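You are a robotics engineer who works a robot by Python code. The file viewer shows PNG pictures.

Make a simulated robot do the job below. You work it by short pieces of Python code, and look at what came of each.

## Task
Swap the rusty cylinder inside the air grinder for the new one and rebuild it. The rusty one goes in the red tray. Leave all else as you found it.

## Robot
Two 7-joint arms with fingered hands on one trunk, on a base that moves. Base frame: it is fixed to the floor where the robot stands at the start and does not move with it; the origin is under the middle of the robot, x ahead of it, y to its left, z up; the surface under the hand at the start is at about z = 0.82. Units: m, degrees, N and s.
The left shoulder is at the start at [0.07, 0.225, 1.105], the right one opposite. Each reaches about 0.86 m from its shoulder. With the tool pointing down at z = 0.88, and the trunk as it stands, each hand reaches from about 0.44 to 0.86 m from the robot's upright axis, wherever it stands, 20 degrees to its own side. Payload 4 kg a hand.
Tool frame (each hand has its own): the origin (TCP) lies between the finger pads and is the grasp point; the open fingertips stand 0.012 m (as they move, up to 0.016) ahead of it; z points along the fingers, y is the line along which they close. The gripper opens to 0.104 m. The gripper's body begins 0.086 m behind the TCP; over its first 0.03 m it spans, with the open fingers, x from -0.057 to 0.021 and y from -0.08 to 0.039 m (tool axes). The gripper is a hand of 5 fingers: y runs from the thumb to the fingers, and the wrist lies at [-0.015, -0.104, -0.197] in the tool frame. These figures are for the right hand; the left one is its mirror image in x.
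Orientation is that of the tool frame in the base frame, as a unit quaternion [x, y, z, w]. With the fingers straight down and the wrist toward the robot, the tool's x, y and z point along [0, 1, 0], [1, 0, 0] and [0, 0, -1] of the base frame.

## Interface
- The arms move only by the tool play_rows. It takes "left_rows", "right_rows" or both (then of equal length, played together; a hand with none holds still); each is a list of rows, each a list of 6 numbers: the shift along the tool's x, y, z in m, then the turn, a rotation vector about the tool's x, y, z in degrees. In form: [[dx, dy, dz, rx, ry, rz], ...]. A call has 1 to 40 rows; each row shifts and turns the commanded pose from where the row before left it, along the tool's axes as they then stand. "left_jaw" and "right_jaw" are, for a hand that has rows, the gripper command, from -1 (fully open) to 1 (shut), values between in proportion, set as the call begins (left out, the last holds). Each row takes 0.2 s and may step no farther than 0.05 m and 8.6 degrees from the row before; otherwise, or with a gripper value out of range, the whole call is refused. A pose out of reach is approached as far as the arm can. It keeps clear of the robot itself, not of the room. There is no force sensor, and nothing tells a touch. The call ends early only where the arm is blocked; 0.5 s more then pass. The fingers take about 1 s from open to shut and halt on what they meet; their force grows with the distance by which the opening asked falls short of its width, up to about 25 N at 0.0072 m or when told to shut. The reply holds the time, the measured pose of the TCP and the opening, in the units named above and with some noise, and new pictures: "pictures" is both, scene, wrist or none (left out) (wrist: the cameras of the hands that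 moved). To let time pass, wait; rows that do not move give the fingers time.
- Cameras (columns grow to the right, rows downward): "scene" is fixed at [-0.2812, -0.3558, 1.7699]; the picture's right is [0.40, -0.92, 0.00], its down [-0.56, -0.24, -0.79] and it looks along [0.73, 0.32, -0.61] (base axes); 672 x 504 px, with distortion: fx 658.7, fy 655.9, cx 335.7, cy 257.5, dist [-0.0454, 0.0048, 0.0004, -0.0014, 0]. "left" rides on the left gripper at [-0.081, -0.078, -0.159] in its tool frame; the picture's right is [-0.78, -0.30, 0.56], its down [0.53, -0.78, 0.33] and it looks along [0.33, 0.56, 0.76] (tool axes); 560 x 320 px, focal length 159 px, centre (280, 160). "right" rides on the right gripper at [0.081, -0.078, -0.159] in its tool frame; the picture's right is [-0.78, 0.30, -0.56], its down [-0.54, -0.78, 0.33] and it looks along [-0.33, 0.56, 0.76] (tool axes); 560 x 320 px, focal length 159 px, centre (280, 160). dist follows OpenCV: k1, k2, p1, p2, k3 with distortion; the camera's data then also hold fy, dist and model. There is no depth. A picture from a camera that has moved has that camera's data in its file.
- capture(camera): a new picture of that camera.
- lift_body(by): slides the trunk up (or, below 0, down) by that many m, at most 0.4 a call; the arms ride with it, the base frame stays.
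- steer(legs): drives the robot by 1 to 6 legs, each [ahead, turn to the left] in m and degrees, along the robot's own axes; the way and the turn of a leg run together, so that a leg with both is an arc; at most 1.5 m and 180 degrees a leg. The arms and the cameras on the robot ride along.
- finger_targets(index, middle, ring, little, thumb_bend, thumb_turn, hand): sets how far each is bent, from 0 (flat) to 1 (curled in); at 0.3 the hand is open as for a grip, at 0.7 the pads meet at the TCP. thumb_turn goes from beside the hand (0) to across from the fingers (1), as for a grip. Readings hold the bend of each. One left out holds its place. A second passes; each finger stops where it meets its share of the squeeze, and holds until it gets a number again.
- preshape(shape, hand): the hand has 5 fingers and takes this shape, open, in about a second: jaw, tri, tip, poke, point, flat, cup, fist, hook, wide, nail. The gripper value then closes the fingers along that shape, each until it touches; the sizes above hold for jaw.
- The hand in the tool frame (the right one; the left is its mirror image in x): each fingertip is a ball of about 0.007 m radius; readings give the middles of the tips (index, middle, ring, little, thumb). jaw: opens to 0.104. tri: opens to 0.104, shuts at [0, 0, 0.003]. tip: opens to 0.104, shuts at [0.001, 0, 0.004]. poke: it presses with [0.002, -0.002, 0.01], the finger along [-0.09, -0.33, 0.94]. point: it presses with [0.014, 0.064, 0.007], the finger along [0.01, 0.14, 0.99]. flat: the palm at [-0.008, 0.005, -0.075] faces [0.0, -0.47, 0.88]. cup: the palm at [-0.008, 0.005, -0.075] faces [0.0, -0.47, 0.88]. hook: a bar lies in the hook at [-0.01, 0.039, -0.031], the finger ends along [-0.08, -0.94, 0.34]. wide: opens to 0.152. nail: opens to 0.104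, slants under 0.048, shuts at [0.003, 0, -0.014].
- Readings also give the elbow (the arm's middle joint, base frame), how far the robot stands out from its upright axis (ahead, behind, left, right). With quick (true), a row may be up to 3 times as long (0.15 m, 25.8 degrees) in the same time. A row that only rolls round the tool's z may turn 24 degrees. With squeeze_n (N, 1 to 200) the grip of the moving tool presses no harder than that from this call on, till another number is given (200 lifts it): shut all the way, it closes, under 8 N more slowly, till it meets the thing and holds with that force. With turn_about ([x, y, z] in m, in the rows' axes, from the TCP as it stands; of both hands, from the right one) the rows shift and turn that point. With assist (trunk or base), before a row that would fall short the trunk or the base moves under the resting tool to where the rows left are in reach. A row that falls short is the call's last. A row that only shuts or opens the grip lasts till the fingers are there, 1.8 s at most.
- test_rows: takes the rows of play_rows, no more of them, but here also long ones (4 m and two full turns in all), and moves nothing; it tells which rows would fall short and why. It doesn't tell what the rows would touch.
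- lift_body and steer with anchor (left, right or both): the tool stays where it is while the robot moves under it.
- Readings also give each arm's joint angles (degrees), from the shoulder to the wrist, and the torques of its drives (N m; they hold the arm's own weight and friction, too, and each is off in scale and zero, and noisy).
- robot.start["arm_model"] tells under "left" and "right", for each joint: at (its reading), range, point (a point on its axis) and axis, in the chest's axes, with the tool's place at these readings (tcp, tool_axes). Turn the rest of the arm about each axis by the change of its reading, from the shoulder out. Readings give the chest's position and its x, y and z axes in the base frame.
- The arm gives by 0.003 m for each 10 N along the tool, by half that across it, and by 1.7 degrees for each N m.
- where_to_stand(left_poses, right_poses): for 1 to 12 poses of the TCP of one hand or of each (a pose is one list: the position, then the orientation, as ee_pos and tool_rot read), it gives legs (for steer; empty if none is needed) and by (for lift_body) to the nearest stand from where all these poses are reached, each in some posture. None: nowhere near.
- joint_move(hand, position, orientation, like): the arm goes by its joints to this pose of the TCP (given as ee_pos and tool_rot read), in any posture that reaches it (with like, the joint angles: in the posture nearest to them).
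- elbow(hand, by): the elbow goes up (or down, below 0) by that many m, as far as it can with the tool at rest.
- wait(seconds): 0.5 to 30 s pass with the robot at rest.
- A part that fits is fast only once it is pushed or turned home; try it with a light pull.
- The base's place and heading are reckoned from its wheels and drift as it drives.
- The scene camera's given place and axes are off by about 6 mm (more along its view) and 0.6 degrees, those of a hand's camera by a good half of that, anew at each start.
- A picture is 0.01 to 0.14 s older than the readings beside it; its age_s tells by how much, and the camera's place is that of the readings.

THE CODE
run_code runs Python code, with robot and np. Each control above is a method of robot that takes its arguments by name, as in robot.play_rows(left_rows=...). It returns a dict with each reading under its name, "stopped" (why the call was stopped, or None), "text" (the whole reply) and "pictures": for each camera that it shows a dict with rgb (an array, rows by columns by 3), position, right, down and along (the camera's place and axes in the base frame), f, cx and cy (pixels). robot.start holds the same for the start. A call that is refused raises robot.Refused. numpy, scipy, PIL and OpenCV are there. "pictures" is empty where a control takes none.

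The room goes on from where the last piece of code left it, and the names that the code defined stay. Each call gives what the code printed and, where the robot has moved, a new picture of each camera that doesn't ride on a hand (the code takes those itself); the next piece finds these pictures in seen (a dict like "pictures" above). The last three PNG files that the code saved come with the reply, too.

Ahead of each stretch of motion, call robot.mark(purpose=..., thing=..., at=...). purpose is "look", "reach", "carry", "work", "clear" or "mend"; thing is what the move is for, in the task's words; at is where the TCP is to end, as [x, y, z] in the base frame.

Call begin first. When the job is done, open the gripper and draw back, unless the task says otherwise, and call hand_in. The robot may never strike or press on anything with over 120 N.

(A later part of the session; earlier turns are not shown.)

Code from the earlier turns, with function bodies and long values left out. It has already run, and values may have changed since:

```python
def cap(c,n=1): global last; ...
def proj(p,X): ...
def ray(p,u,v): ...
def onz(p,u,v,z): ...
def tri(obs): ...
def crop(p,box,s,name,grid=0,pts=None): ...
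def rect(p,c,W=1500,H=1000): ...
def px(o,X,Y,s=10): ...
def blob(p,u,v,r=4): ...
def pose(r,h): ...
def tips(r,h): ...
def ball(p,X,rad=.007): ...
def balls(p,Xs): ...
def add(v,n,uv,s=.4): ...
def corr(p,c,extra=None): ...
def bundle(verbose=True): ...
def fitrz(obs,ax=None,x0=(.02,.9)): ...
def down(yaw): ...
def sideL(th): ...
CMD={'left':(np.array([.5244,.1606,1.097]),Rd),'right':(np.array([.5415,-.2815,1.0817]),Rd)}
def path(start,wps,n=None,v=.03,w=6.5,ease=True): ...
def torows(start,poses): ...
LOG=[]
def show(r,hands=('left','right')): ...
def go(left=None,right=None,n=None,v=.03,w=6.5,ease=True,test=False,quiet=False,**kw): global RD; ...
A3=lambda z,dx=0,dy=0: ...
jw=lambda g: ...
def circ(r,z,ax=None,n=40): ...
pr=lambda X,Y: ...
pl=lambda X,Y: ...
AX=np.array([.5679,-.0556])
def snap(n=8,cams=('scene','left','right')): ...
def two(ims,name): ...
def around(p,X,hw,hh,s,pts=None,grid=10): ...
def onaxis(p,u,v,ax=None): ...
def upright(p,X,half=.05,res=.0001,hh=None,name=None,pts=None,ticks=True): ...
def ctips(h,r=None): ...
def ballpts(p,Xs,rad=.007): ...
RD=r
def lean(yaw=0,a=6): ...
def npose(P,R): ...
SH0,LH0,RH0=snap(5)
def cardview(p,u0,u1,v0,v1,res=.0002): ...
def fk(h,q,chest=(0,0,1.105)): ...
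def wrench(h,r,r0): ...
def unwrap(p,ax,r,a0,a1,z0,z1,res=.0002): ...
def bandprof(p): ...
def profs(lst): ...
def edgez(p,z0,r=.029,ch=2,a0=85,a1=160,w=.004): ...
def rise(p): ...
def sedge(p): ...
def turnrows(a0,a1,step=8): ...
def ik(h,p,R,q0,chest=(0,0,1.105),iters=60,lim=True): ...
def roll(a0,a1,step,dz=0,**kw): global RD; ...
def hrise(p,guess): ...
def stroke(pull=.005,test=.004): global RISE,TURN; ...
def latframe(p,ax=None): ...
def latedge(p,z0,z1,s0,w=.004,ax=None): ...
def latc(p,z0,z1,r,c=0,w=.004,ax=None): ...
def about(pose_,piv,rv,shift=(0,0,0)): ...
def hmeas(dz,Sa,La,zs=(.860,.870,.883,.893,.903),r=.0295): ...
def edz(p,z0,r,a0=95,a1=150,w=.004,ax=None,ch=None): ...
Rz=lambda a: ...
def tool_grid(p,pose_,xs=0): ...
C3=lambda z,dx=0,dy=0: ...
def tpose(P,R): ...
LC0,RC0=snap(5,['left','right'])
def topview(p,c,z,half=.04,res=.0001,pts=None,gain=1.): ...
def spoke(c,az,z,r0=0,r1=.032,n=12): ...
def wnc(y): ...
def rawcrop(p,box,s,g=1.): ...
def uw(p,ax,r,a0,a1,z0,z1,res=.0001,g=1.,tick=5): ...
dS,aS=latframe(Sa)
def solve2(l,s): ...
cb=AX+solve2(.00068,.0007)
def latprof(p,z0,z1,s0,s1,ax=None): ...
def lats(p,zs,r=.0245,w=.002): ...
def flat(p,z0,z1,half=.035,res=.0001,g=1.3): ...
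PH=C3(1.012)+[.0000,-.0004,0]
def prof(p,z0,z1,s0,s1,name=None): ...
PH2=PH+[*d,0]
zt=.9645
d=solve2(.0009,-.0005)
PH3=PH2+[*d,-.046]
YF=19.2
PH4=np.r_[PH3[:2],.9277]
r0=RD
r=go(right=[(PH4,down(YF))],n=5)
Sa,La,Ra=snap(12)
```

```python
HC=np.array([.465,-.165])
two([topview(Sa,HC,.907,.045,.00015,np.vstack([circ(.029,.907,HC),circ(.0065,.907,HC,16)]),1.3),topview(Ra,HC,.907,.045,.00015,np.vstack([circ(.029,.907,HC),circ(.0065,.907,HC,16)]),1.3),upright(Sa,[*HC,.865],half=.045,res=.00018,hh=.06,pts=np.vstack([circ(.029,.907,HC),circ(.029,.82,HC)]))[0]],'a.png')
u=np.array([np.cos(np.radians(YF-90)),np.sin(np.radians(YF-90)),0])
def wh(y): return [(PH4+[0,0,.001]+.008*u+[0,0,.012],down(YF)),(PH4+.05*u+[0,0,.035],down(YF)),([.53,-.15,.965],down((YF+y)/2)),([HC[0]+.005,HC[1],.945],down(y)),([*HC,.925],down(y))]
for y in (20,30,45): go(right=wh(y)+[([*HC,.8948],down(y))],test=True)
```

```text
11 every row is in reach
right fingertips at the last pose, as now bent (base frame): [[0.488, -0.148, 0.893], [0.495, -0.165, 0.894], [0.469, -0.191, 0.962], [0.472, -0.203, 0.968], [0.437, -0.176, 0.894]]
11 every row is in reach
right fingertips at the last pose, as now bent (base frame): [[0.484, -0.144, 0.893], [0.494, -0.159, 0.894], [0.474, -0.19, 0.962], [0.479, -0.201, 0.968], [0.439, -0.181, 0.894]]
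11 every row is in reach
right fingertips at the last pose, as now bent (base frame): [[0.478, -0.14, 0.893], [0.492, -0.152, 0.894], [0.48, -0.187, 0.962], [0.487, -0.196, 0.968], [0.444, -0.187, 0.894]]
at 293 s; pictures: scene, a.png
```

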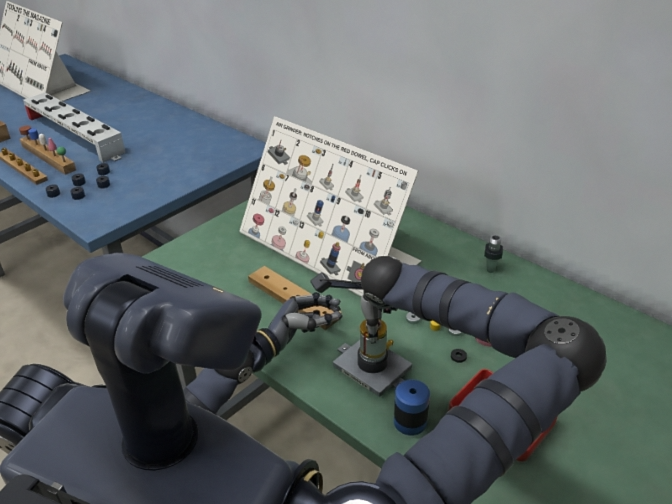

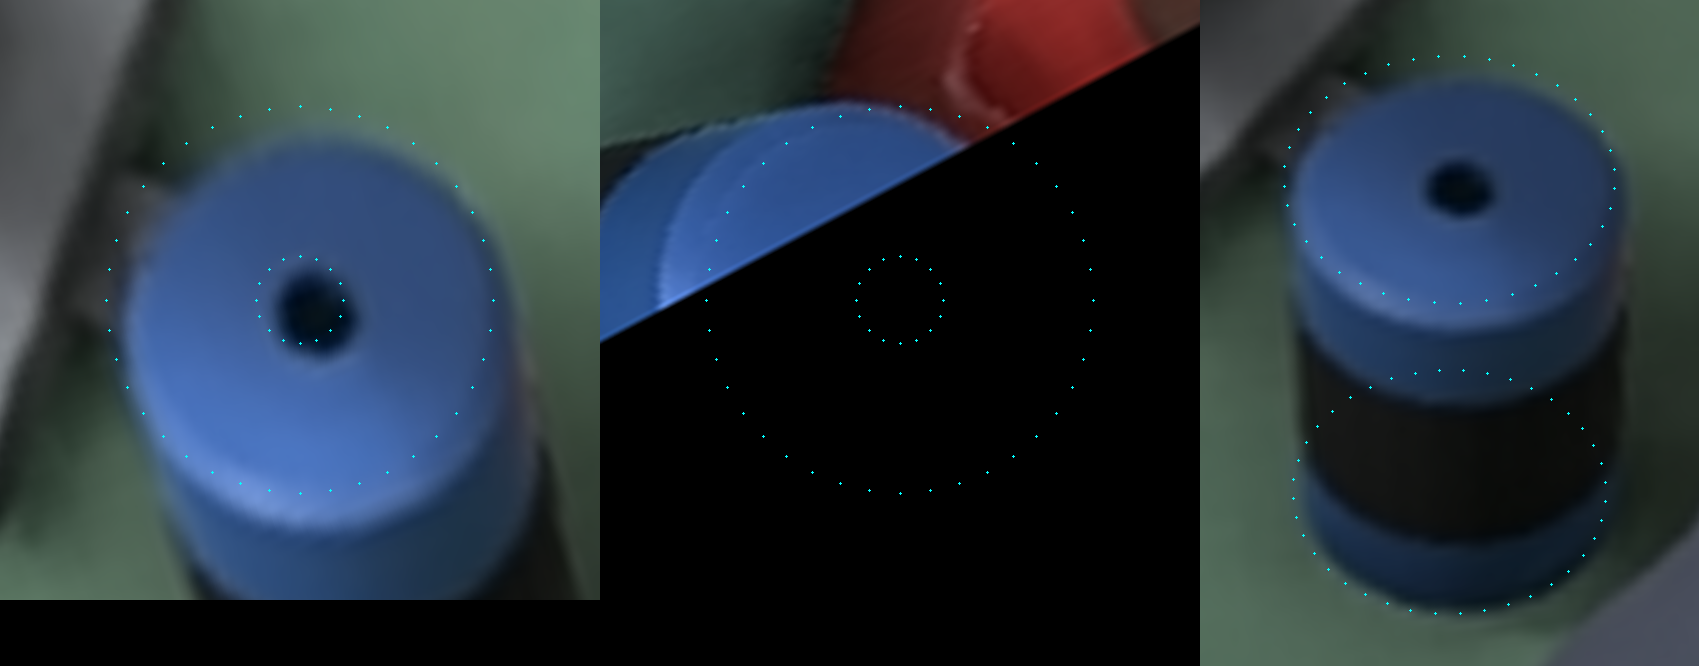

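```python
robot.mark(purpose="clear",thing="end plate with the bearing",at=list((PH4+.05*u+[0,0,.035]).round(3)))
r=go(right=[(PH4+[0,0,.0008],down(YF))],n=3,right_jaw=jw(.062));print(r['right_fingertips'])
HC=np.array([.4645,-.167]);YH=45
robot.mark(purpose="reach",thing="housing",at=[HC[0],HC[1],.8948])
r=go(right=wh(YH),n=12,right_jaw=jw(.076))
Sa,La,Ra=snap(12);Lpl=La;Spl=Sa
two([topview(Ra,HC,.903,.045,.00013,np.vstack([circ(.029,.903,HC)]),1.3),topview(Ra,HC,.906,.045,.00013,circ(.0065,.906,HC,16),1.3)],'a.png')
two([flat(La,.84,.96,res=.00012),flat(Sa,.84,.96,res=.00012,g=1.5)],'b.png')
print('base',latc(La,.834,.850,.029),latc(Sa,.834,.850,.029),'cyl',latc(La,.885,.905,.0245,c=.001),latc(Sa,.895,.912,.0245,c=.001),'plate',latc(La,.920,.925,.0245,c=.001),latc(Sa,.920,.925,.0245,c=.001))
```

```text
right pos [ 0.5671 -0.0557  0.93  ] err mm [ 1.5 -1.2  1.5] rot err [0.13 0.19 0.18] gap 0.0622 q [107.7, 31.8, -108.0, 105.0, -110.7, 57.2, -116.7] tq [13.5, -1.23, 6.21, -1.99, -0.26, -0.35, -0.06]
t 295.0 stopped None chest [-0.0001, 0.0002, 1.105]
[[0.0083, 0.038, 0.0032], [-0.0088, 0.0376, 0.0051], [-0.0247, -0.007, -0.0556], [-0.0363, -0.0083, -0.0628], [0.0003, -0.0394, 0.0032]]
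right pos [ 0.464  -0.1665  0.9264] err mm [-0.5  0.5  1.4] rot err [ 0.51  0.04 -0.18] gap 0.0761 q [108.9, 62.9, -108.3, 124.8, -95.8, 48.5, -159.4] tq [9.42, -2.17, 5.52, -0.92, -0.04, -0.78, -0.08]
t 297.9 stopped None chest [0.0003, -0.0002, 1.1052]
base (np.float64(0.72), np.float64(58.6)) (np.float64(-0.89), np.float64(54.8)) cyl (np.float64(1.66), np.float64(49.6)) (np.float64(0.64), np.float64(50.2)) plate (np.float64(0.4), np.float64(49.6)) (np.float64(0.27), np.float64(49.8))
at 298 s; pictures: scene, a.png, b.png
```

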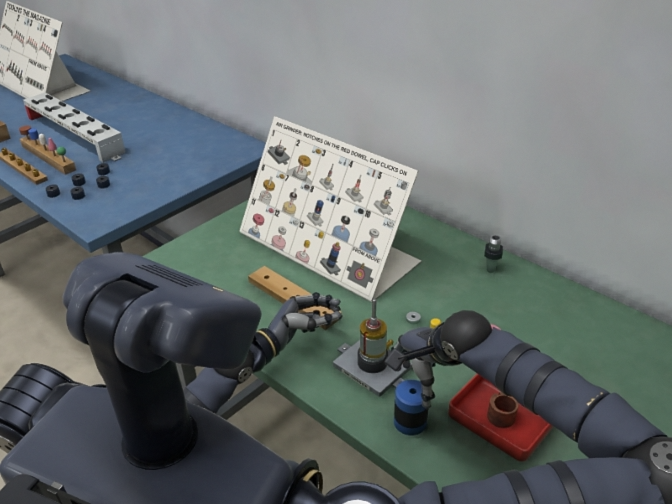

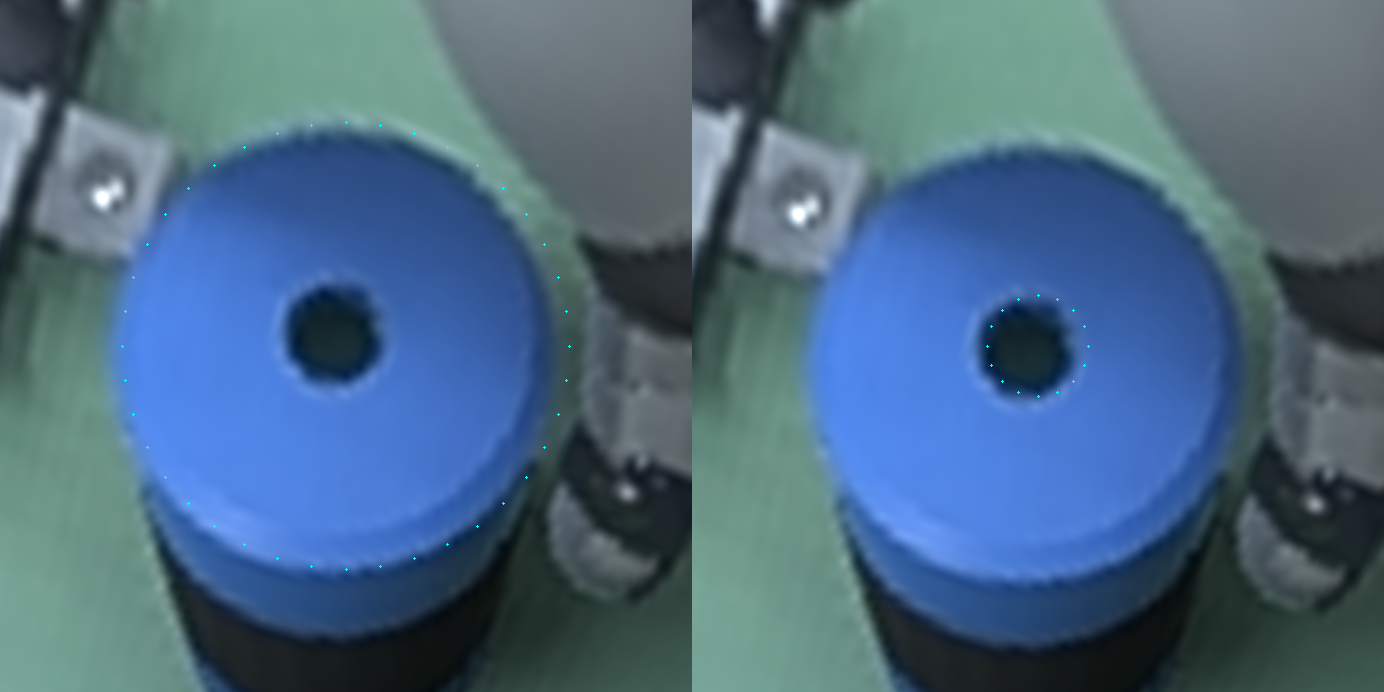

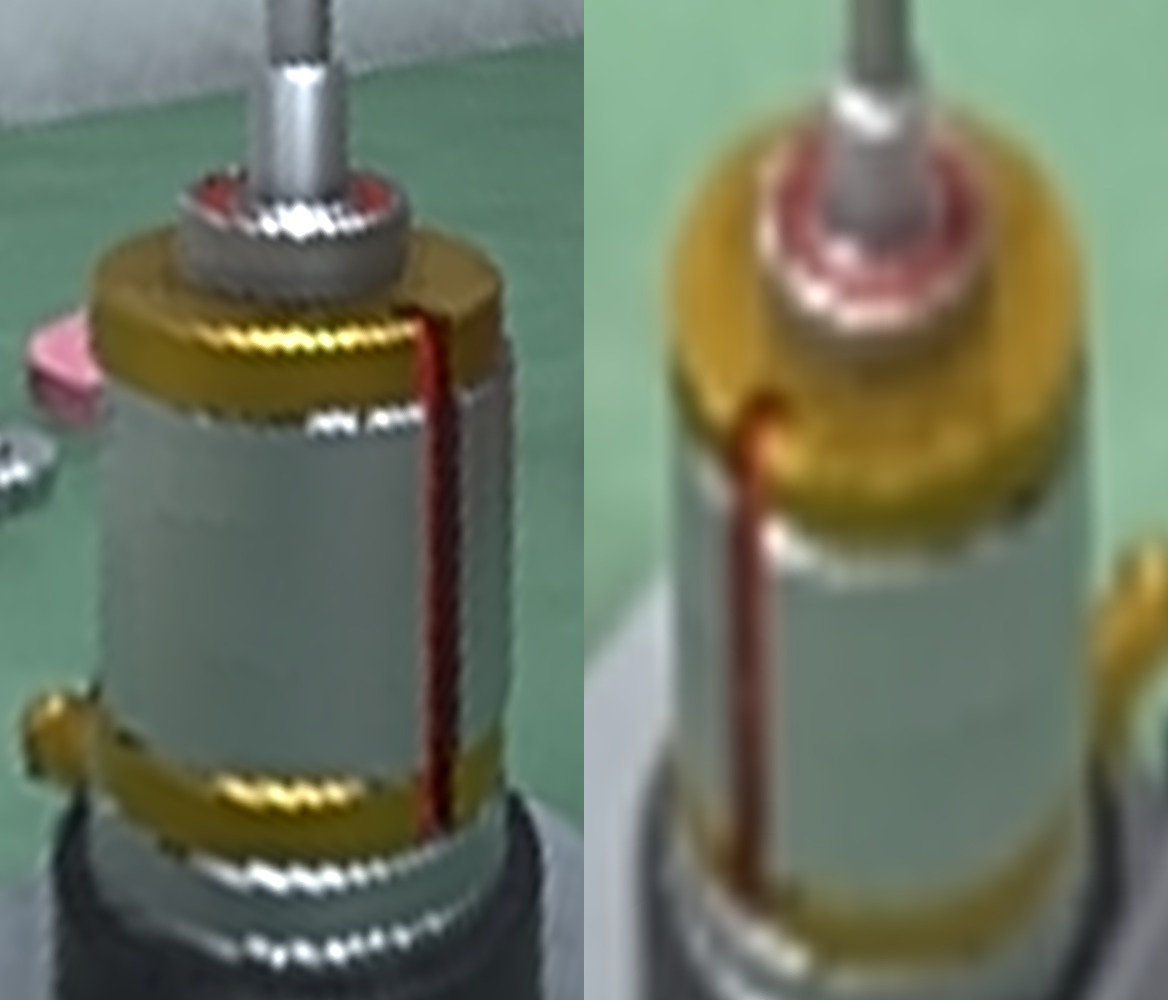

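```python
HG=np.array([HC[0]+.0005,HC[1]+.0008,.8948])
r=go(right=[(HG,down(YH))],n=4)
r=go(right=[(HG,down(YH))],n=1,right_jaw=1,squeeze_n=18);print(r['right_fingertips'])
PHo=C3(1.078)+[-.0007,.0005,0]
W=[(HG+[0,0,.04],down(YH)),(HG+[.008,.008,.13],down(YH)),([.51,-.118,1.085],down(YH)),(PHo+[-.008,-.008,.006],down(YH)),(PHo,down(YH))]
go(right=W,test=True)
Ra,=snap(8,['right']);RHg=Ra
rawcrop(Ra,(220,110,340,250),6,1.3).save('a.png')
```

```text
right pos [ 0.4653 -0.1666  0.8965] err mm [ 0.3 -0.4  1.7] rot err [ 0.51  0.04 -0.18] gap 0.0761 q [104.9, 62.5, -109.8, 124.6, -101.3, 45.4, -157.6] tq [9.24, -2.09, 5.72, -0.71, -0.07, -0.99, -0.1]
t 299.2 stopped None chest [0.0004, -0.0001, 1.1052]
right pos [ 0.4653 -0.1668  0.8965] err mm [ 0.3 -0.6  1.7] rot err [ 0.51  0.04 -0.28] gap 0.0498 q [104.9, 62.6, -109.8, 124.7, -101.3, 45.4, -157.6] tq [9.23, -2.06, 5.65, -0.45, 0.01, -0.89, -0.06]
t 300.9 stopped None chest [0.0004, -0.0002, 1.1052]
[[0.0093, 0.0311, 0.0037], [-0.0092, 0.0306, 0.0036], [-0.0249, -0.0065, -0.0601], [-0.0358, -0.0076, -0.0657], [-0.0002, -0.0342, 0.0029]]
13 every row is in reach
right fingertips at the last pose, as now bent (base frame): [[0.583, -0.028, 1.076], [0.596, -0.041, 1.076], [0.58, -0.079, 1.14], [0.588, -0.087, 1.146], [0.542, -0.081, 1.077]]
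at 301 s; pictures: scene, a.png
```

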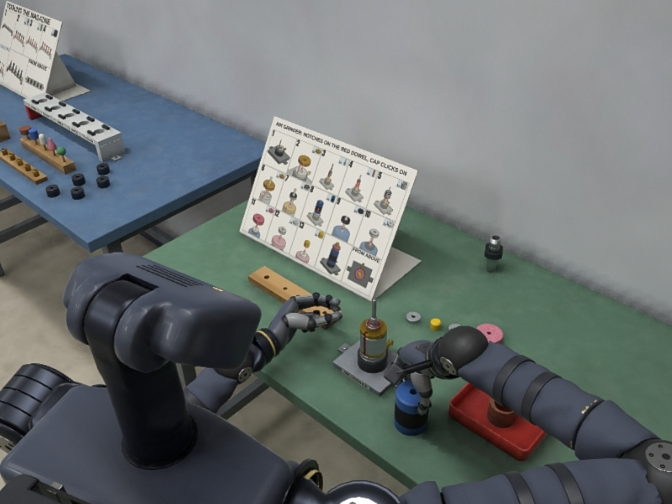

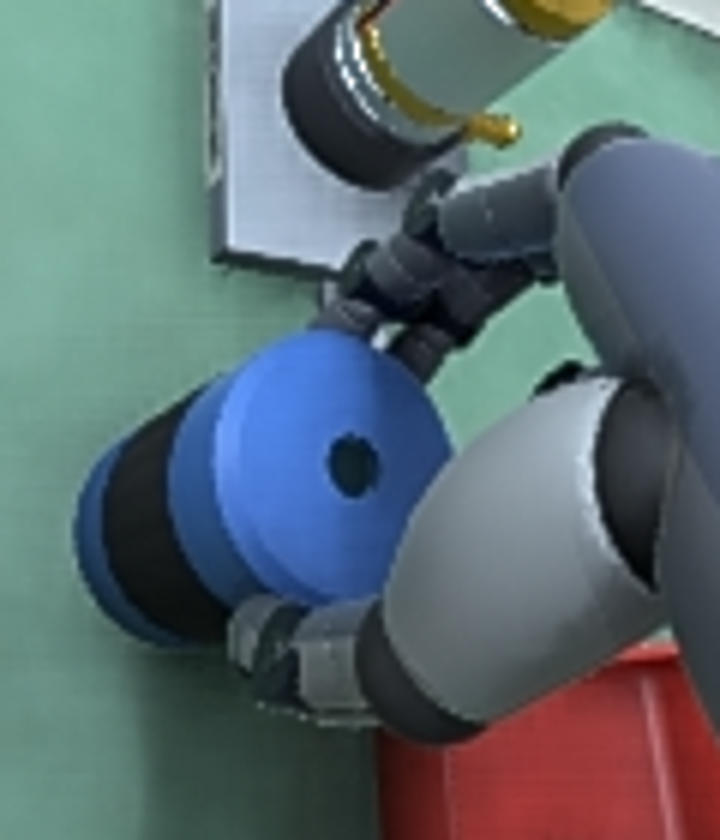

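```python
robot.mark(purpose="carry",thing="housing onto the grinder",at=list(C3(.935).round(4)))
r=go(right=W,n=17);print(r['right_fingertips'])
Sa,La,Ra=snap(12)
two([flat(La,.96,1.11,half=.045,res=.00015),flat(Sa,.96,1.11,half=.045,res=.00015,g=1.5)],'a.png')
for nm,p in (('L',La),('S',Sa)):
    print(nm,[latc(p,z,z+.008,.029,c=.0005) for z in (1.005,1.02,1.035,1.05)])
two([rawcrop(p,(220,110,340,250),5,1.3) for p in (RHg,Ra)],'b.png')
```

```text
right pos [ 0.5666 -0.0555  1.0801] err mm [0.  0.1 2.1] rot err [ 0.41  0.08 -0.18] gap 0.0482 q [117.3, 33.7, -98.1, 91.9, -76.0, 60.4, -164.9] tq [13.76, -1.16, 6.61, -2.62, -0.08, -1.26, -0.01]
t 304.8 stopped None chest [0.0005, -0.0002, 1.1053]
[[0.0093, 0.0311, 0.0037], [-0.0092, 0.0306, 0.0036], [-0.0248, -0.0045, -0.0643], [-0.0371, -0.006, -0.0705], [0.0014, -0.035, 0.0021]]
L [(np.float64(1.61), np.float64(58.5)), (np.float64(1.49), np.float64(59.4)), (np.float64(1.49), np.float64(59.4)), (np.float64(1.52), np.float64(59.5))]
S [(np.float64(0.66), np.float64(57.6)), (np.float64(0.51), np.float64(59.5)), (np.float64(0.27), np.float64(59.2)), (np.float64(-0.22), np.float64(59.5))]
at 305 s; pictures: scene, a.png, b.png
```

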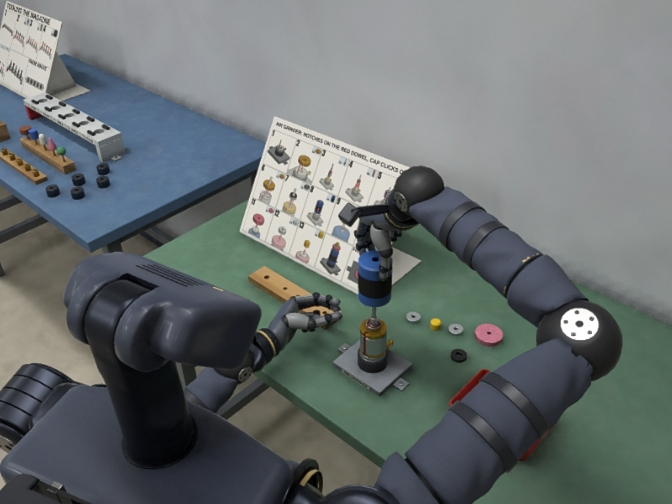

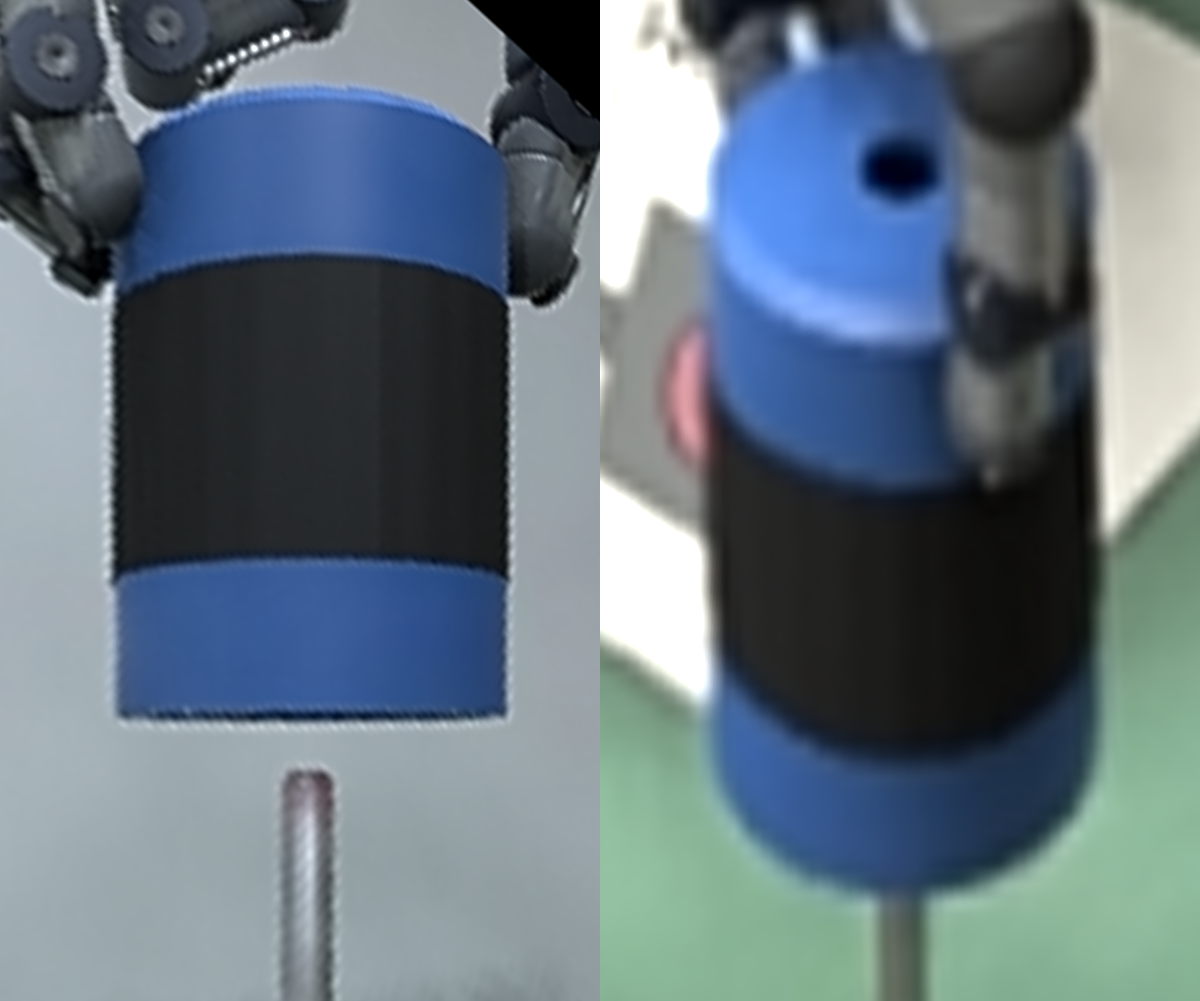

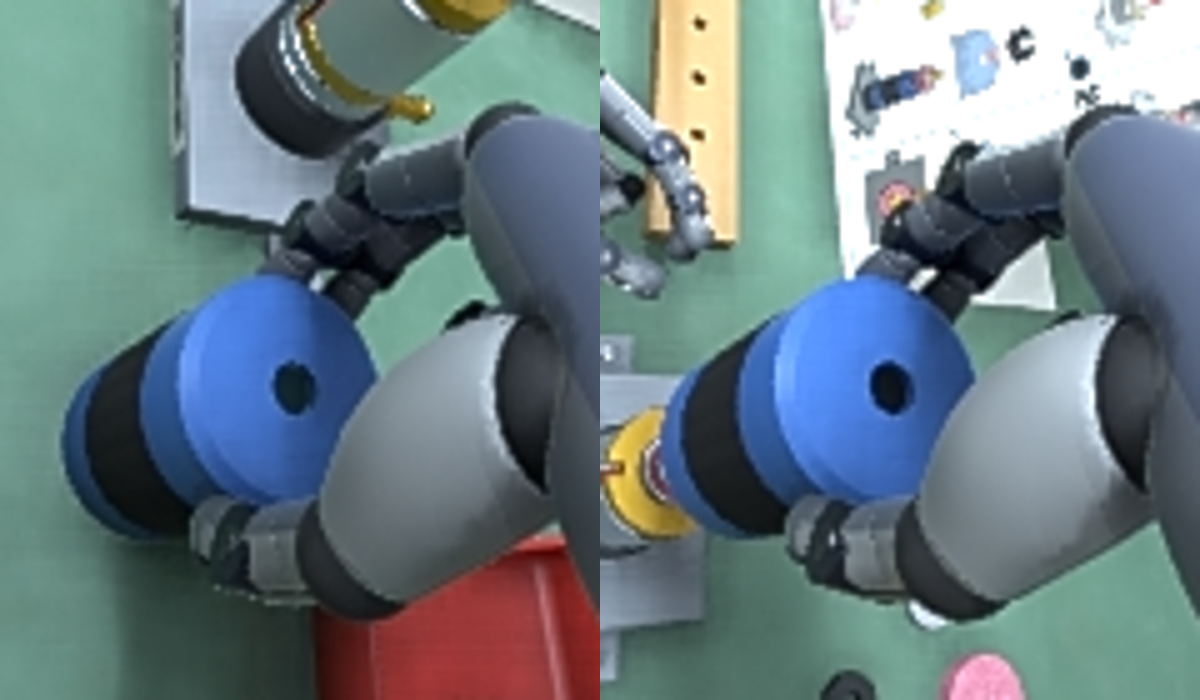

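```python
k=np.cross([0,0,1.],aS)
foot=np.r_[PHo[:2],1.0025]
PO1=about((PHo,down(YH)),foot,k*0.8,shift=(0,0,-.0715))
r=go(right=[PO1],n=8);print(r['right_fingertips'])
Sa,La,Ra=snap(12)
two([flat(La,.85,1.04,half=.045,res=.00018),flat(Sa,.85,1.04,half=.045,res=.00018,g=1.5)],'a.png')
for nm,p in (('L',La),('S',Sa)):
    print(nm,[tuple(map(float,latc(p,z,z+.008,.029,c=.0005))) for z in (.933,.942,.955,.965,.975,.985)],'cyl',latc(p,.885,.905,.0245,c=.001),'base',latc(p,.834,.850,.029))
```

```text
right pos [ 0.5677 -0.0564  1.008 ] err mm [0.8 0.2 1.5] rot err [ 0.1   0.   -0.18] gap 0.0484 q [112.3, 35.6, -102.7, 97.2, -82.6, 52.3, -161.4] tq [13.78, -2.06, 6.85, -2.14, -0.04, -1.17, -0.01]
t 306.8 stopped None chest [0.0006, -0.0003, 1.1053]
[[0.0093, 0.0311, 0.0037], [-0.0092, 0.0306, 0.0036], [-0.0248, -0.0045, -0.0643], [-0.0371, -0.006, -0.0705], [0.0014, -0.035, 0.0021]]
L [(1.46, 57.8), (1.33, 58.1), (1.21, 59.1), (1.21, 59.1), (1.28, 59.1), (1.3, 58.9)] cyl (np.float64(1.59), np.float64(49.3)) base (np.float64(0.66), np.float64(58.5))
S [(2.07, 57.3), (1.96, 58.3), (1.81, 59.2), (1.69, 59.0), (1.8, 59.9), (2.11, 59.4)] cyl (np.float64(0.75), np.float64(50.3)) base (np.float64(-0.09), np.float64(56.3))
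at 307 s; pictures: scene, a.png
```

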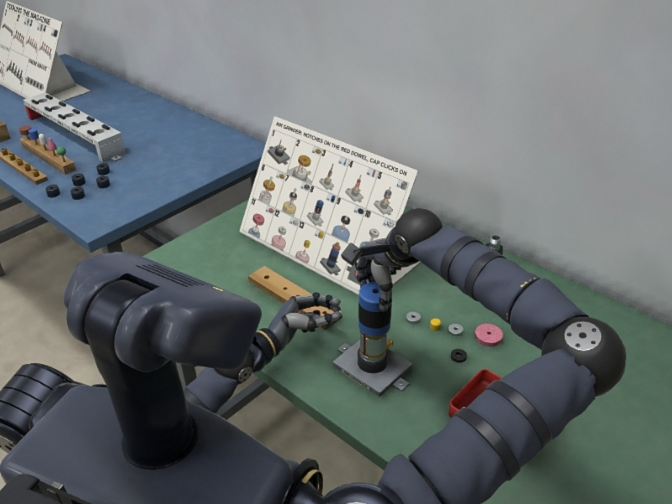

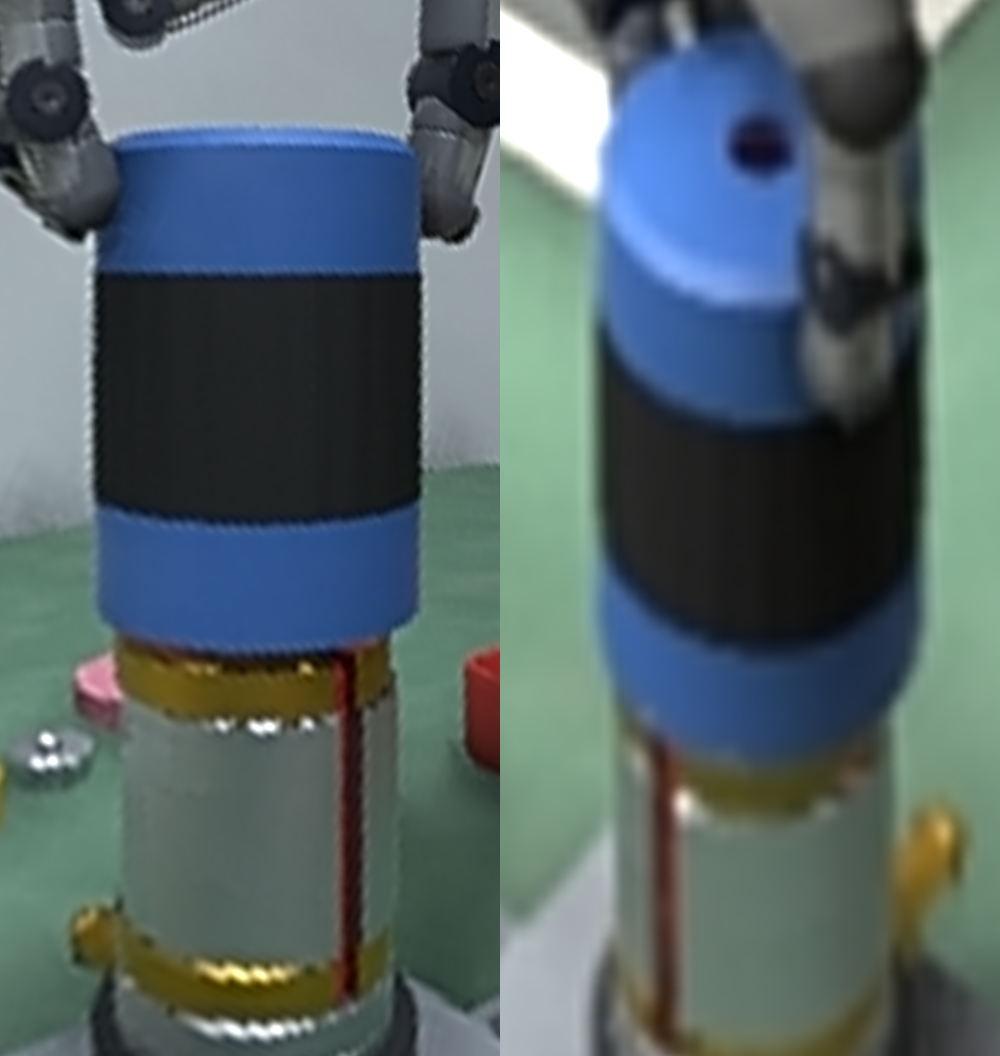

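```python
d=solve2(-.0004,-.0015);print(d)
RHo=PO1[1];PO2=PO1[0]+[*d,0]
r0=RD
r=go(right=[(PO2-[0,0,.001],RHo),(PO2-[0,0,.017],RHo)],n=8);print(r['right_fingertips'],wrench('right',r,r0))
Sa,La,Ra=snap(12)
two([flat(La,.85,1.04,half=.045,res=.00018),flat(Sa,.85,1.04,half=.045,res=.00018,g=1.5)],'a.png')
for nm,p in (('L',La),('S',Sa)):
    print(nm,[tuple(map(float,latc(p,z,z+.008,.029,c=.0005))) for z in (.917,.925,.94,.95,.96,.97)],'cyl',latc(p,.882,.895,.0245,c=.001),'base',latc(p,.834,.850,.029))
print('foot',edz(La,.914,.029))
```

```text
[-0.00043776  0.00143602]
right pos [ 0.5673 -0.0564  0.9921] err mm [ 0.8 -1.2  2.6] rot err [ 0.1   0.   -0.18] gap 0.0484 q [110.8, 35.8, -103.5, 98.2, -84.6, 50.7, -160.4] tq [13.8, -1.12, 6.89, -2.04, -0.06, -1.16, -0.02]
t 308.7 stopped None chest [0.0007, -0.0002, 1.1052]
[[0.0093, 0.0311, 0.0037], [-0.0092, 0.0306, 0.0036], [-0.0248, -0.0045, -0.0643], [-0.0371, -0.006, -0.0705], [0.0014, -0.035, 0.0021]] [-1.95 -2.47 -0.12  0.49 -0.4  -0.01]
L [(1.41, 58.6), (1.37, 58.6), (1.38, 59.4), (1.34, 59.4), (1.31, 59.3), (1.4, 58.9)] cyl (np.float64(-0.65), np.float64(45.0)) base (np.float64(0.61), np.float64(58.5))
S [(1.19, 57.7), (0.87, 58.9), (0.86, 59.1), (0.85, 59.2), (0.92, 60.0), (1.04, 59.5)] cyl (np.float64(0.77), np.float64(50.2)) base (np.float64(-0.14), np.float64(56.3))
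foot 0.91441
at 309 s; pictures: scene, a.png
```

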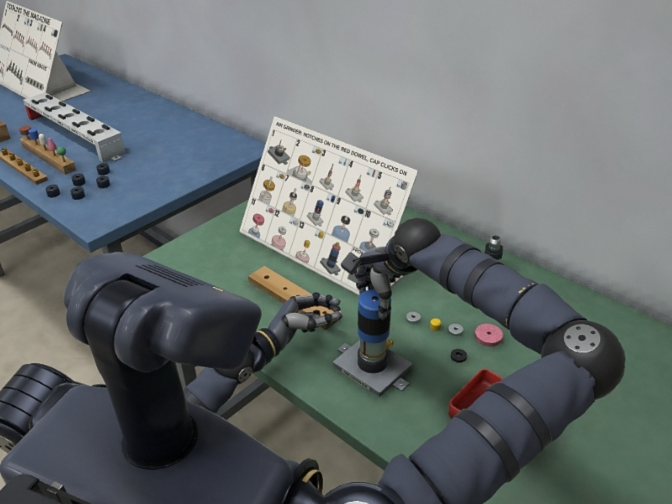

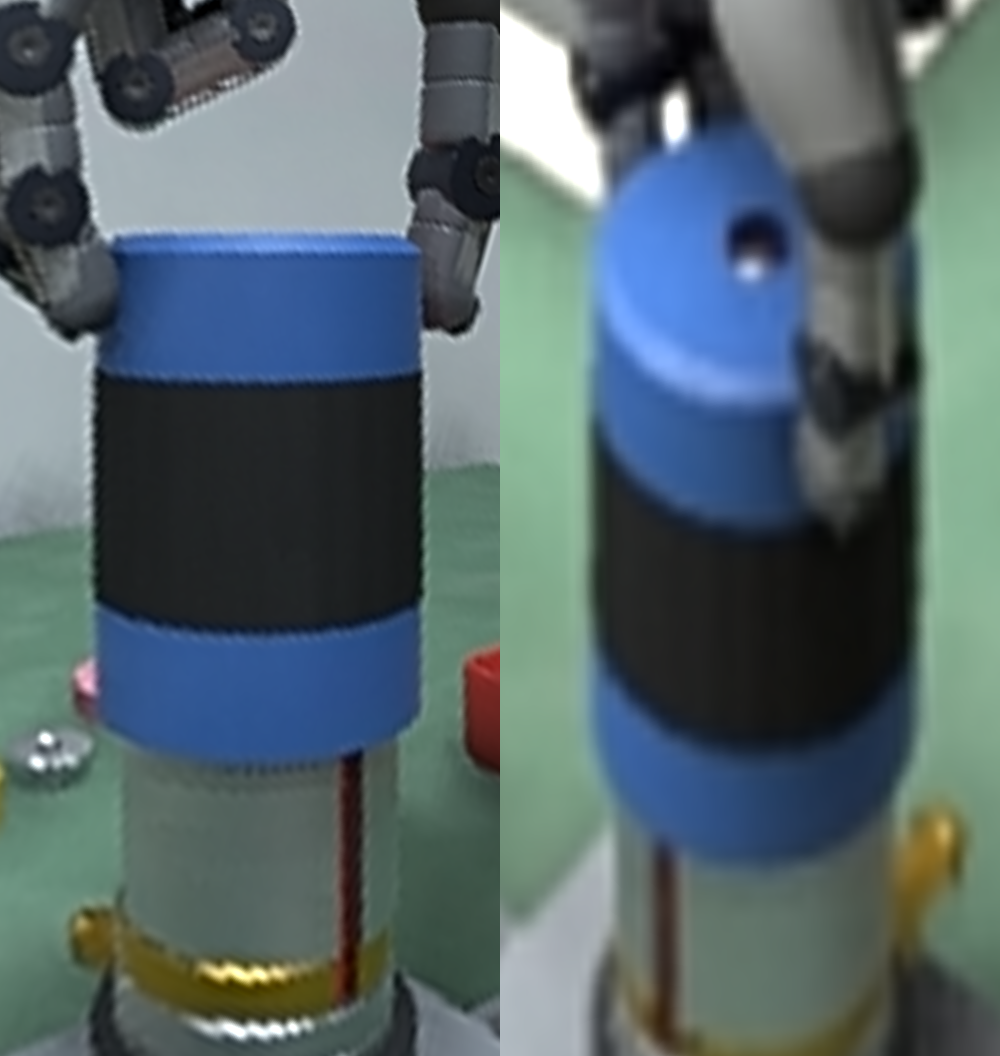

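```python
d=solve2(-.0006,-.0006);print(d)
PO3=PO2+[*d,-.017-.039]
r0=RD
r=go(right=[(PO3,RHo)],n=8);print(r['right_fingertips'],wrench('right',r,r0))
Sa,La,Ra=snap(12)
two([flat(La,.83,1.02,half=.045,res=.00018),flat(Sa,.83,1.02,half=.045,res=.00018,g=1.5)],'a.png')
for nm,p in (('L',La),('S',Sa)):
    print(nm,[tuple(map(float,latc(p,z,z+.008,.029,c=.0005))) for z in (.878,.886,.90,.91,.92,.93)],'base',latc(p,.834,.850,.029))
print('foot',edz(La,.875,.029,w=.003))
```

```text
[0.00025126 0.00072376]
right pos [ 0.5673 -0.056   0.9528] err mm [ 0.5 -1.6  2.3] rot err [-0.16 -0.02 -0.18] gap 0.0481 q [107.3, 35.6, -105.5, 99.3, -89.5, 47.2, -157.9] tq [14.02, -1.64, 7.32, -1.77, -0.13, -1.38, -0.02]
t 310.8 stopped None chest [0.0005, -0.0003, 1.1052]
[[0.0089, 0.03, 0.0046], [-0.0092, 0.0306, 0.0036], [-0.0248, -0.0045, -0.0643], [-0.0371, -0.006, -0.0705], [-0.0004, -0.0345, 0.0027]] [-0.57  1.26  0.14 -0.09 -0.28 -0.13]
L [(0.31, 58.7), (0.25, 58.9), (0.27, 59.4), (0.32, 59.4), (0.27, 59.6), (0.2, 59.6)] base (np.float64(0.66), np.float64(58.5))
S [(0.1, 56.7), (0.44, 58.9), (-0.09, 59.4), (-0.06, 59.3), (0.01, 60.1), (0.82, 58.4)] base (np.float64(-0.11), np.float64(56.2))
foot 0.87364
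at 311 s; pictures: scene, a.png
```

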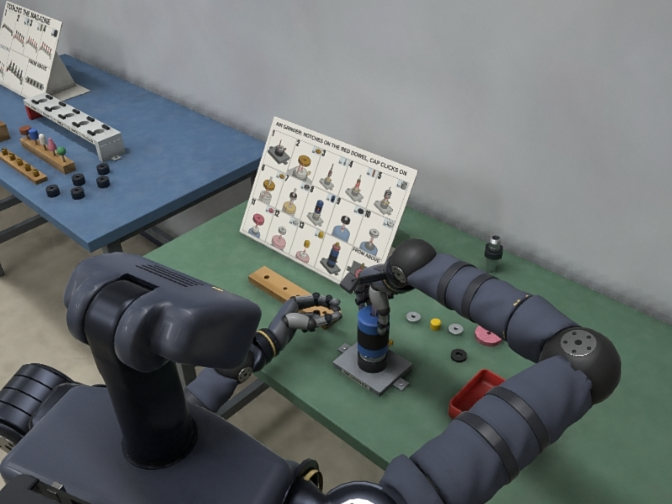

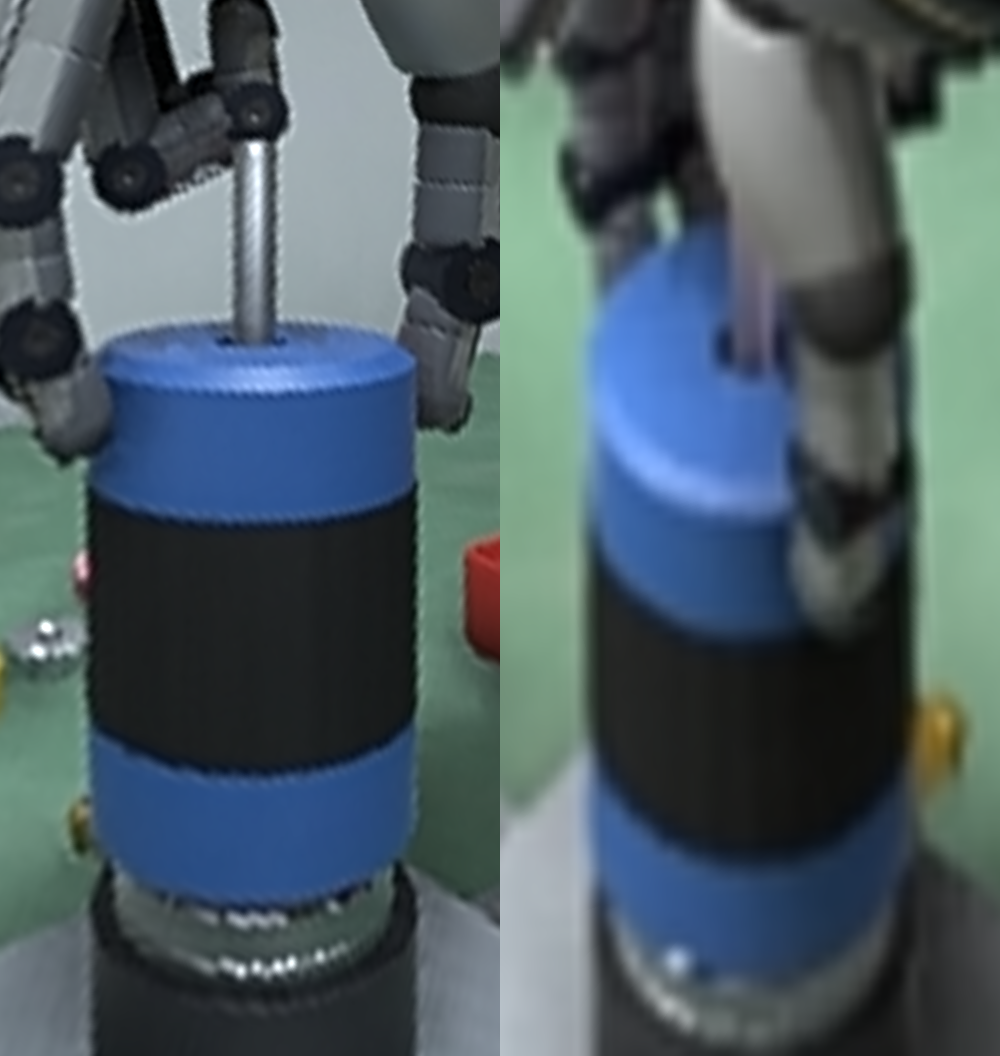

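```python
d=solve2(.0003,0)
PO4=PO3+[*d,-.0150]
r0=RD
r=go(right=[(PO4,RHo)],n=6);print(r['right_fingertips'],wrench('right',r,r0))
Sa,La,Ra=snap(12)
two([flat(La,.83,1.02,half=.045,res=.00018),flat(LH0,.83,1.02,half=.045,res=.00018),flat(Sa,.83,1.02,half=.045,res=.00018,g=1.5)],'a.png')
for nm,p in (('L',La),('S',Sa)):
    print(nm,[tuple(map(float,latc(p,z,z+.008,.029,c=.0005))) for z in (.868,.886,.90,.91)],'base',latc(p,.834,.850,.029))
print('rise',hrise(Sa,.0045),'band L',edz(La,.8835,.0295,w=.004),'seated band L',edz(LH0,.879,.0295,w=.004))
```

```text
right pos [ 0.5675 -0.0546  0.9414] err mm [ 1.  -0.1  5.9] rot err [ 0.05 -0.1  -0.28] gap 0.0481 q [107.2, 35.4, -107.2, 99.6, -90.5, 45.2, -157.1] tq [11.29, -2.49, 5.06, -1.23, 0.22, -0.65, -0.04]
t 312.2 stopped None chest [-0.0009, 0.0005, 1.1041]
[[0.0089, 0.03, 0.0046], [-0.009, 0.0302, 0.004], [-0.0248, -0.0045, -0.0643], [-0.0371, -0.006, -0.0705], [0.0, -0.0356, 0.0028]] [ 1.36  1.28 -4.65 -0.37  0.69  0.17]
L [(-0.69, 62.6), (0.76, 59.5), (0.86, 59.4), (0.93, 59.4)] base (np.float64(0.59), np.float64(58.5))
S [(0.83, 58.1), (0.63, 58.8), (0.56, 58.8), (0.5, 59.9)] base (np.float64(-0.0), np.float64(56.6))
rise 0.004325209563389332 band L 0.88481 seated band L 0.87784
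at 312 s; pictures: scene, a.png
```

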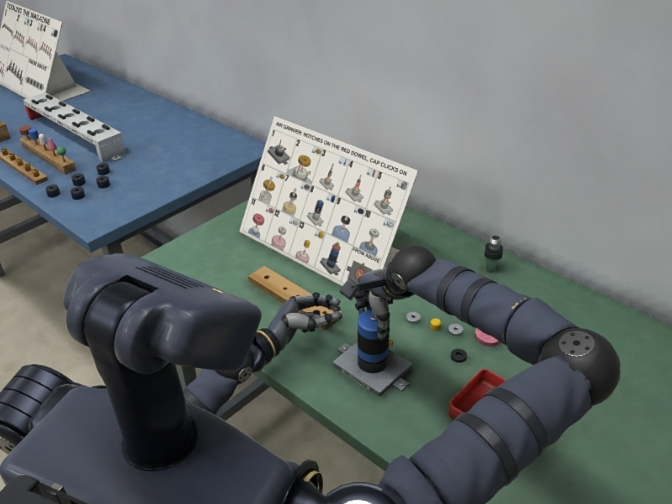

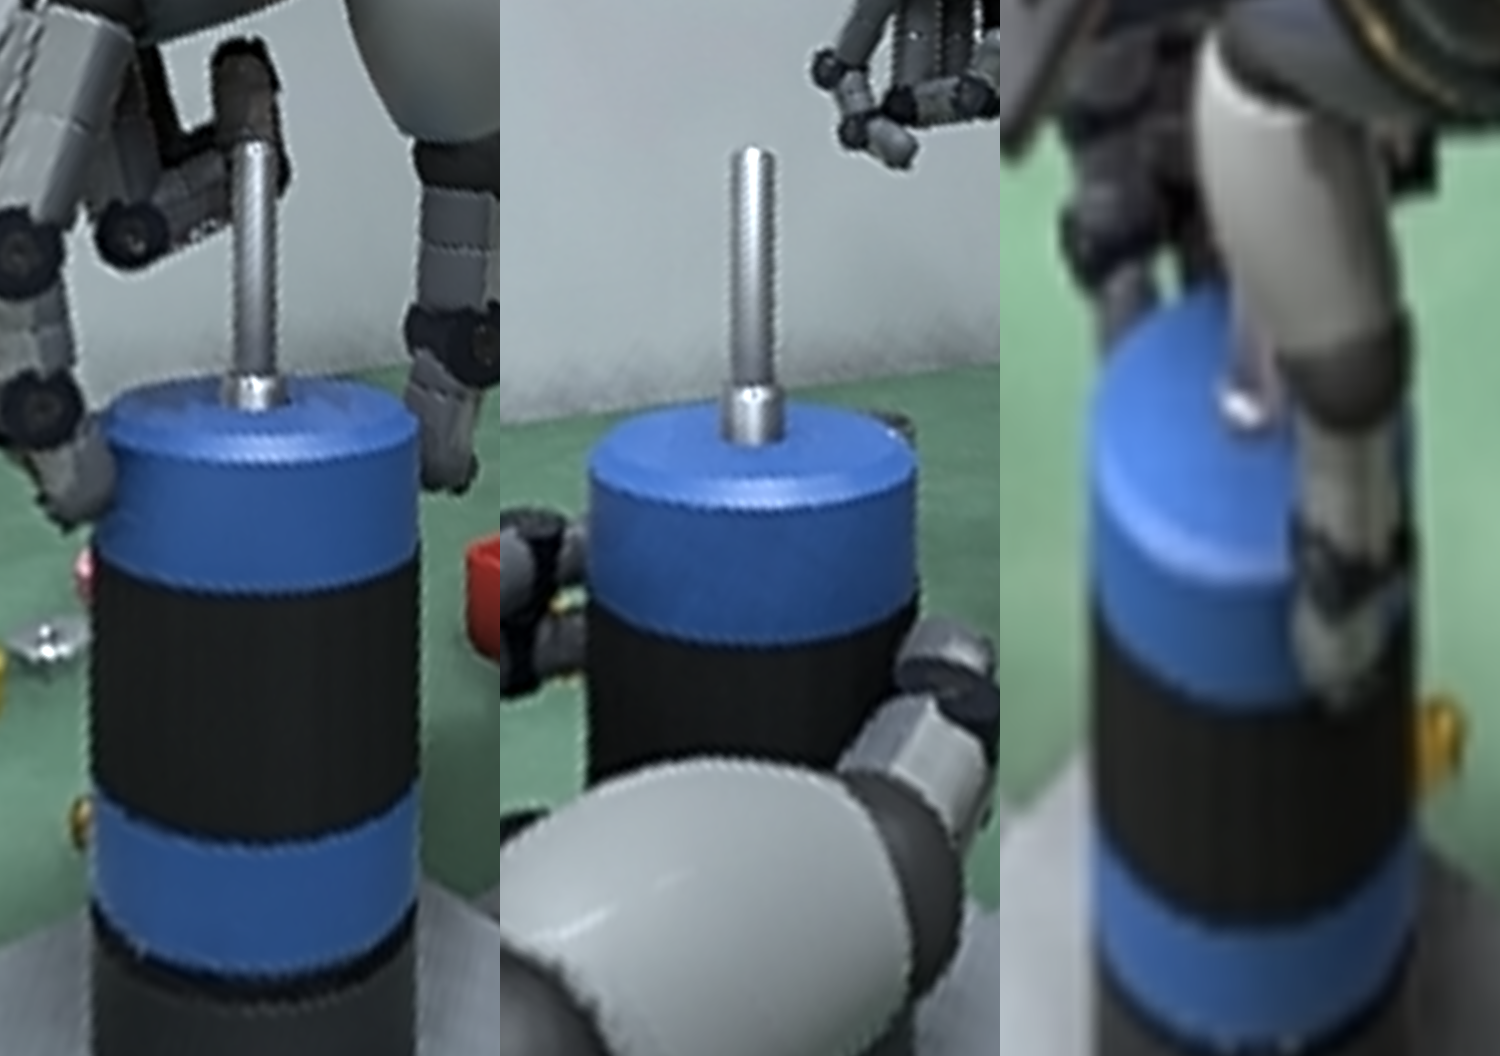

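```python
piv=PO4+RHo.apply([0,-.0018,0.0035]);print(piv)
def helix(pose0,piv,ang,dz,n):
    t=np.arange(1,n+1)/n;t=.6*t+.4*t*t*(3-2*t)
    return [about(pose0,piv,[0,0,ang*u],shift=(0,0,dz*u)) for u in t]
def play(poses,test=False,quiet=False,**kw):
    global RD
    rows=torows(CMD['right'],poses)
    if test:
        r=robot.test_rows(right_rows=rows);print(r['text']);return r
    r=robot.play_rows(right_rows=rows,**kw);CMD['right']=poses[-1];RD=r;LOG.append((dict(CMD),r))
    if not quiet or r['stopped']: show(r,['right'])
    if r['stopped']: print(r['text'])
    return r
for ang in (-180,-200,-215):
    play(helix((PO4,RHo),piv,ang,0,int(abs(ang)/7)+1),test=True)
print(robot.start['arm_model']['right'])
```

```text
[ 0.56518231 -0.05576353  0.93198208]
every row is in reach
right fingertips at the last pose, as now bent (base frame): [[0.55, -0.085, 0.934], [0.537, -0.073, 0.934], [0.55, -0.036, 1.002], [0.543, -0.026, 1.008], [0.59, -0.032, 0.935]]
every row is in reach
right fingertips at the last pose, as now bent (base frame): [[0.541, -0.078, 0.934], [0.533, -0.062, 0.934], [0.557, -0.032, 1.002], [0.554, -0.02, 1.008], [0.597, -0.042, 0.935]]
every row is in reach
right fingertips at the last pose, as now bent (base frame): [[0.536, -0.071, 0.934], [0.533, -0.053, 0.934], [0.564, -0.031, 1.002], [0.564, -0.018, 1.008], [0.6, -0.051, 0.935]]
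{'at': [82.19, 53.99, -46.35, 107.13, -112.35, 101.29, -138.91], 'range': [[-66.0, 170.0], [-23.0, 147.0], [-147.0, 147.0], [2.0, 144.0], [-164.0, 164.0], [-115.0, 115.0], [-172.0, 172.0]], 'point': [[0.0698, -0.1549, 0.0001], [0.0698, -0.2249, 0.0001], [0.1275, -0.305, -0.0078], [0.2755, -0.4834, -0.0141], [0.3374, -0.4324, 0.0475], [0.4369, -0.2964, 0.1742], [0.47, -0.2964, 0.1303]], 'axis': [[0.0, -1.0, 0.0], [-0.1357, 0.0, -0.9907], [0.5825, -0.8089, -0.0798], [-0.455, -0.4058, 0.7927], [0.4721, 0.6448, 0.6011], [-0.5253, 0.7533, -0.3956], [0.6019, 0.0003, -0.7986]], 'slides': [False, False, False, False, False, False, False], 'tcp': [0.5414, -0.2814, -0.023], 'tool_axes': [[-0.0006, 1.0, -0.0001], [1.0, 0.0006, 0.0001], [0.0001, -0.0001, -1.0]]}
at 312 s; pictures: scene
```

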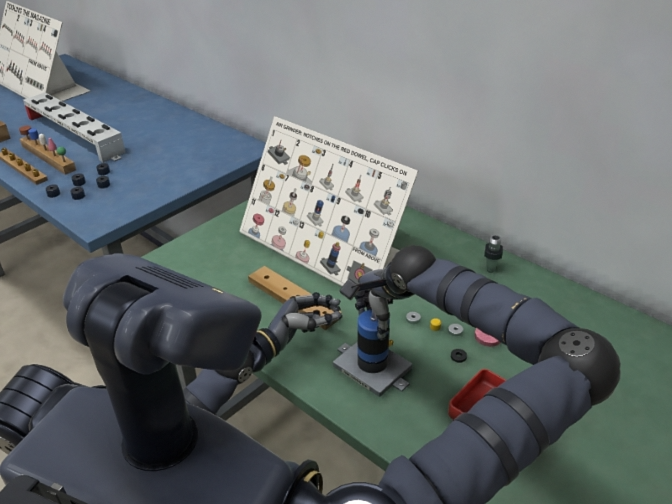

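```python
robot.mark(purpose="work",thing="screw the housing on",at=list(C3(.931).round(4)))
rfree=LOG[-2][1]
r=play(helix((PO4,RHo),piv,-200,0,28));print(r['right_fingertips'])
Sa,La,Ra=snap(8)
print('rise',hrise(Sa,.0036),'band L',edz(La,.884,.0295,w=.004))
print([tuple(map(float,latc(La,z,z+.008,.029,c=.0005))) for z in (.886,.90,.91)])
two([flat(La,.83,1.02,half=.045,res=.00018),flat(Sa,.83,1.02,half=.045,res=.00018,g=1.5)],'a.png')
```

```text
right pos [ 0.5641 -0.0568  0.9402] err mm [ 0.5 -0.3  4.7] rot err [-0.15 -0.22  0.01] gap 0.0481 q [107.2, -13.2, -146.4, 32.4, -26.7, 115.4, 5.0] tq [13.78, 0.67, 1.18, -3.59, 0.12, 0.8, 0.0]
t 318.3 stopped None chest [-0.0004, 0.0002, 1.104]
[[0.0089, 0.03, 0.0046], [-0.009, 0.0302, 0.004], [-0.0248, -0.0045, -0.0643], [-0.0371, -0.006, -0.0705], [0.0, -0.0356, 0.0028]]
rise 0.015364650709055128 band L 0.88371
[(0.09, 59.2), (0.05, 59.4), (0.11, 59.3)]
at 318 s; pictures: scene, a.png
```

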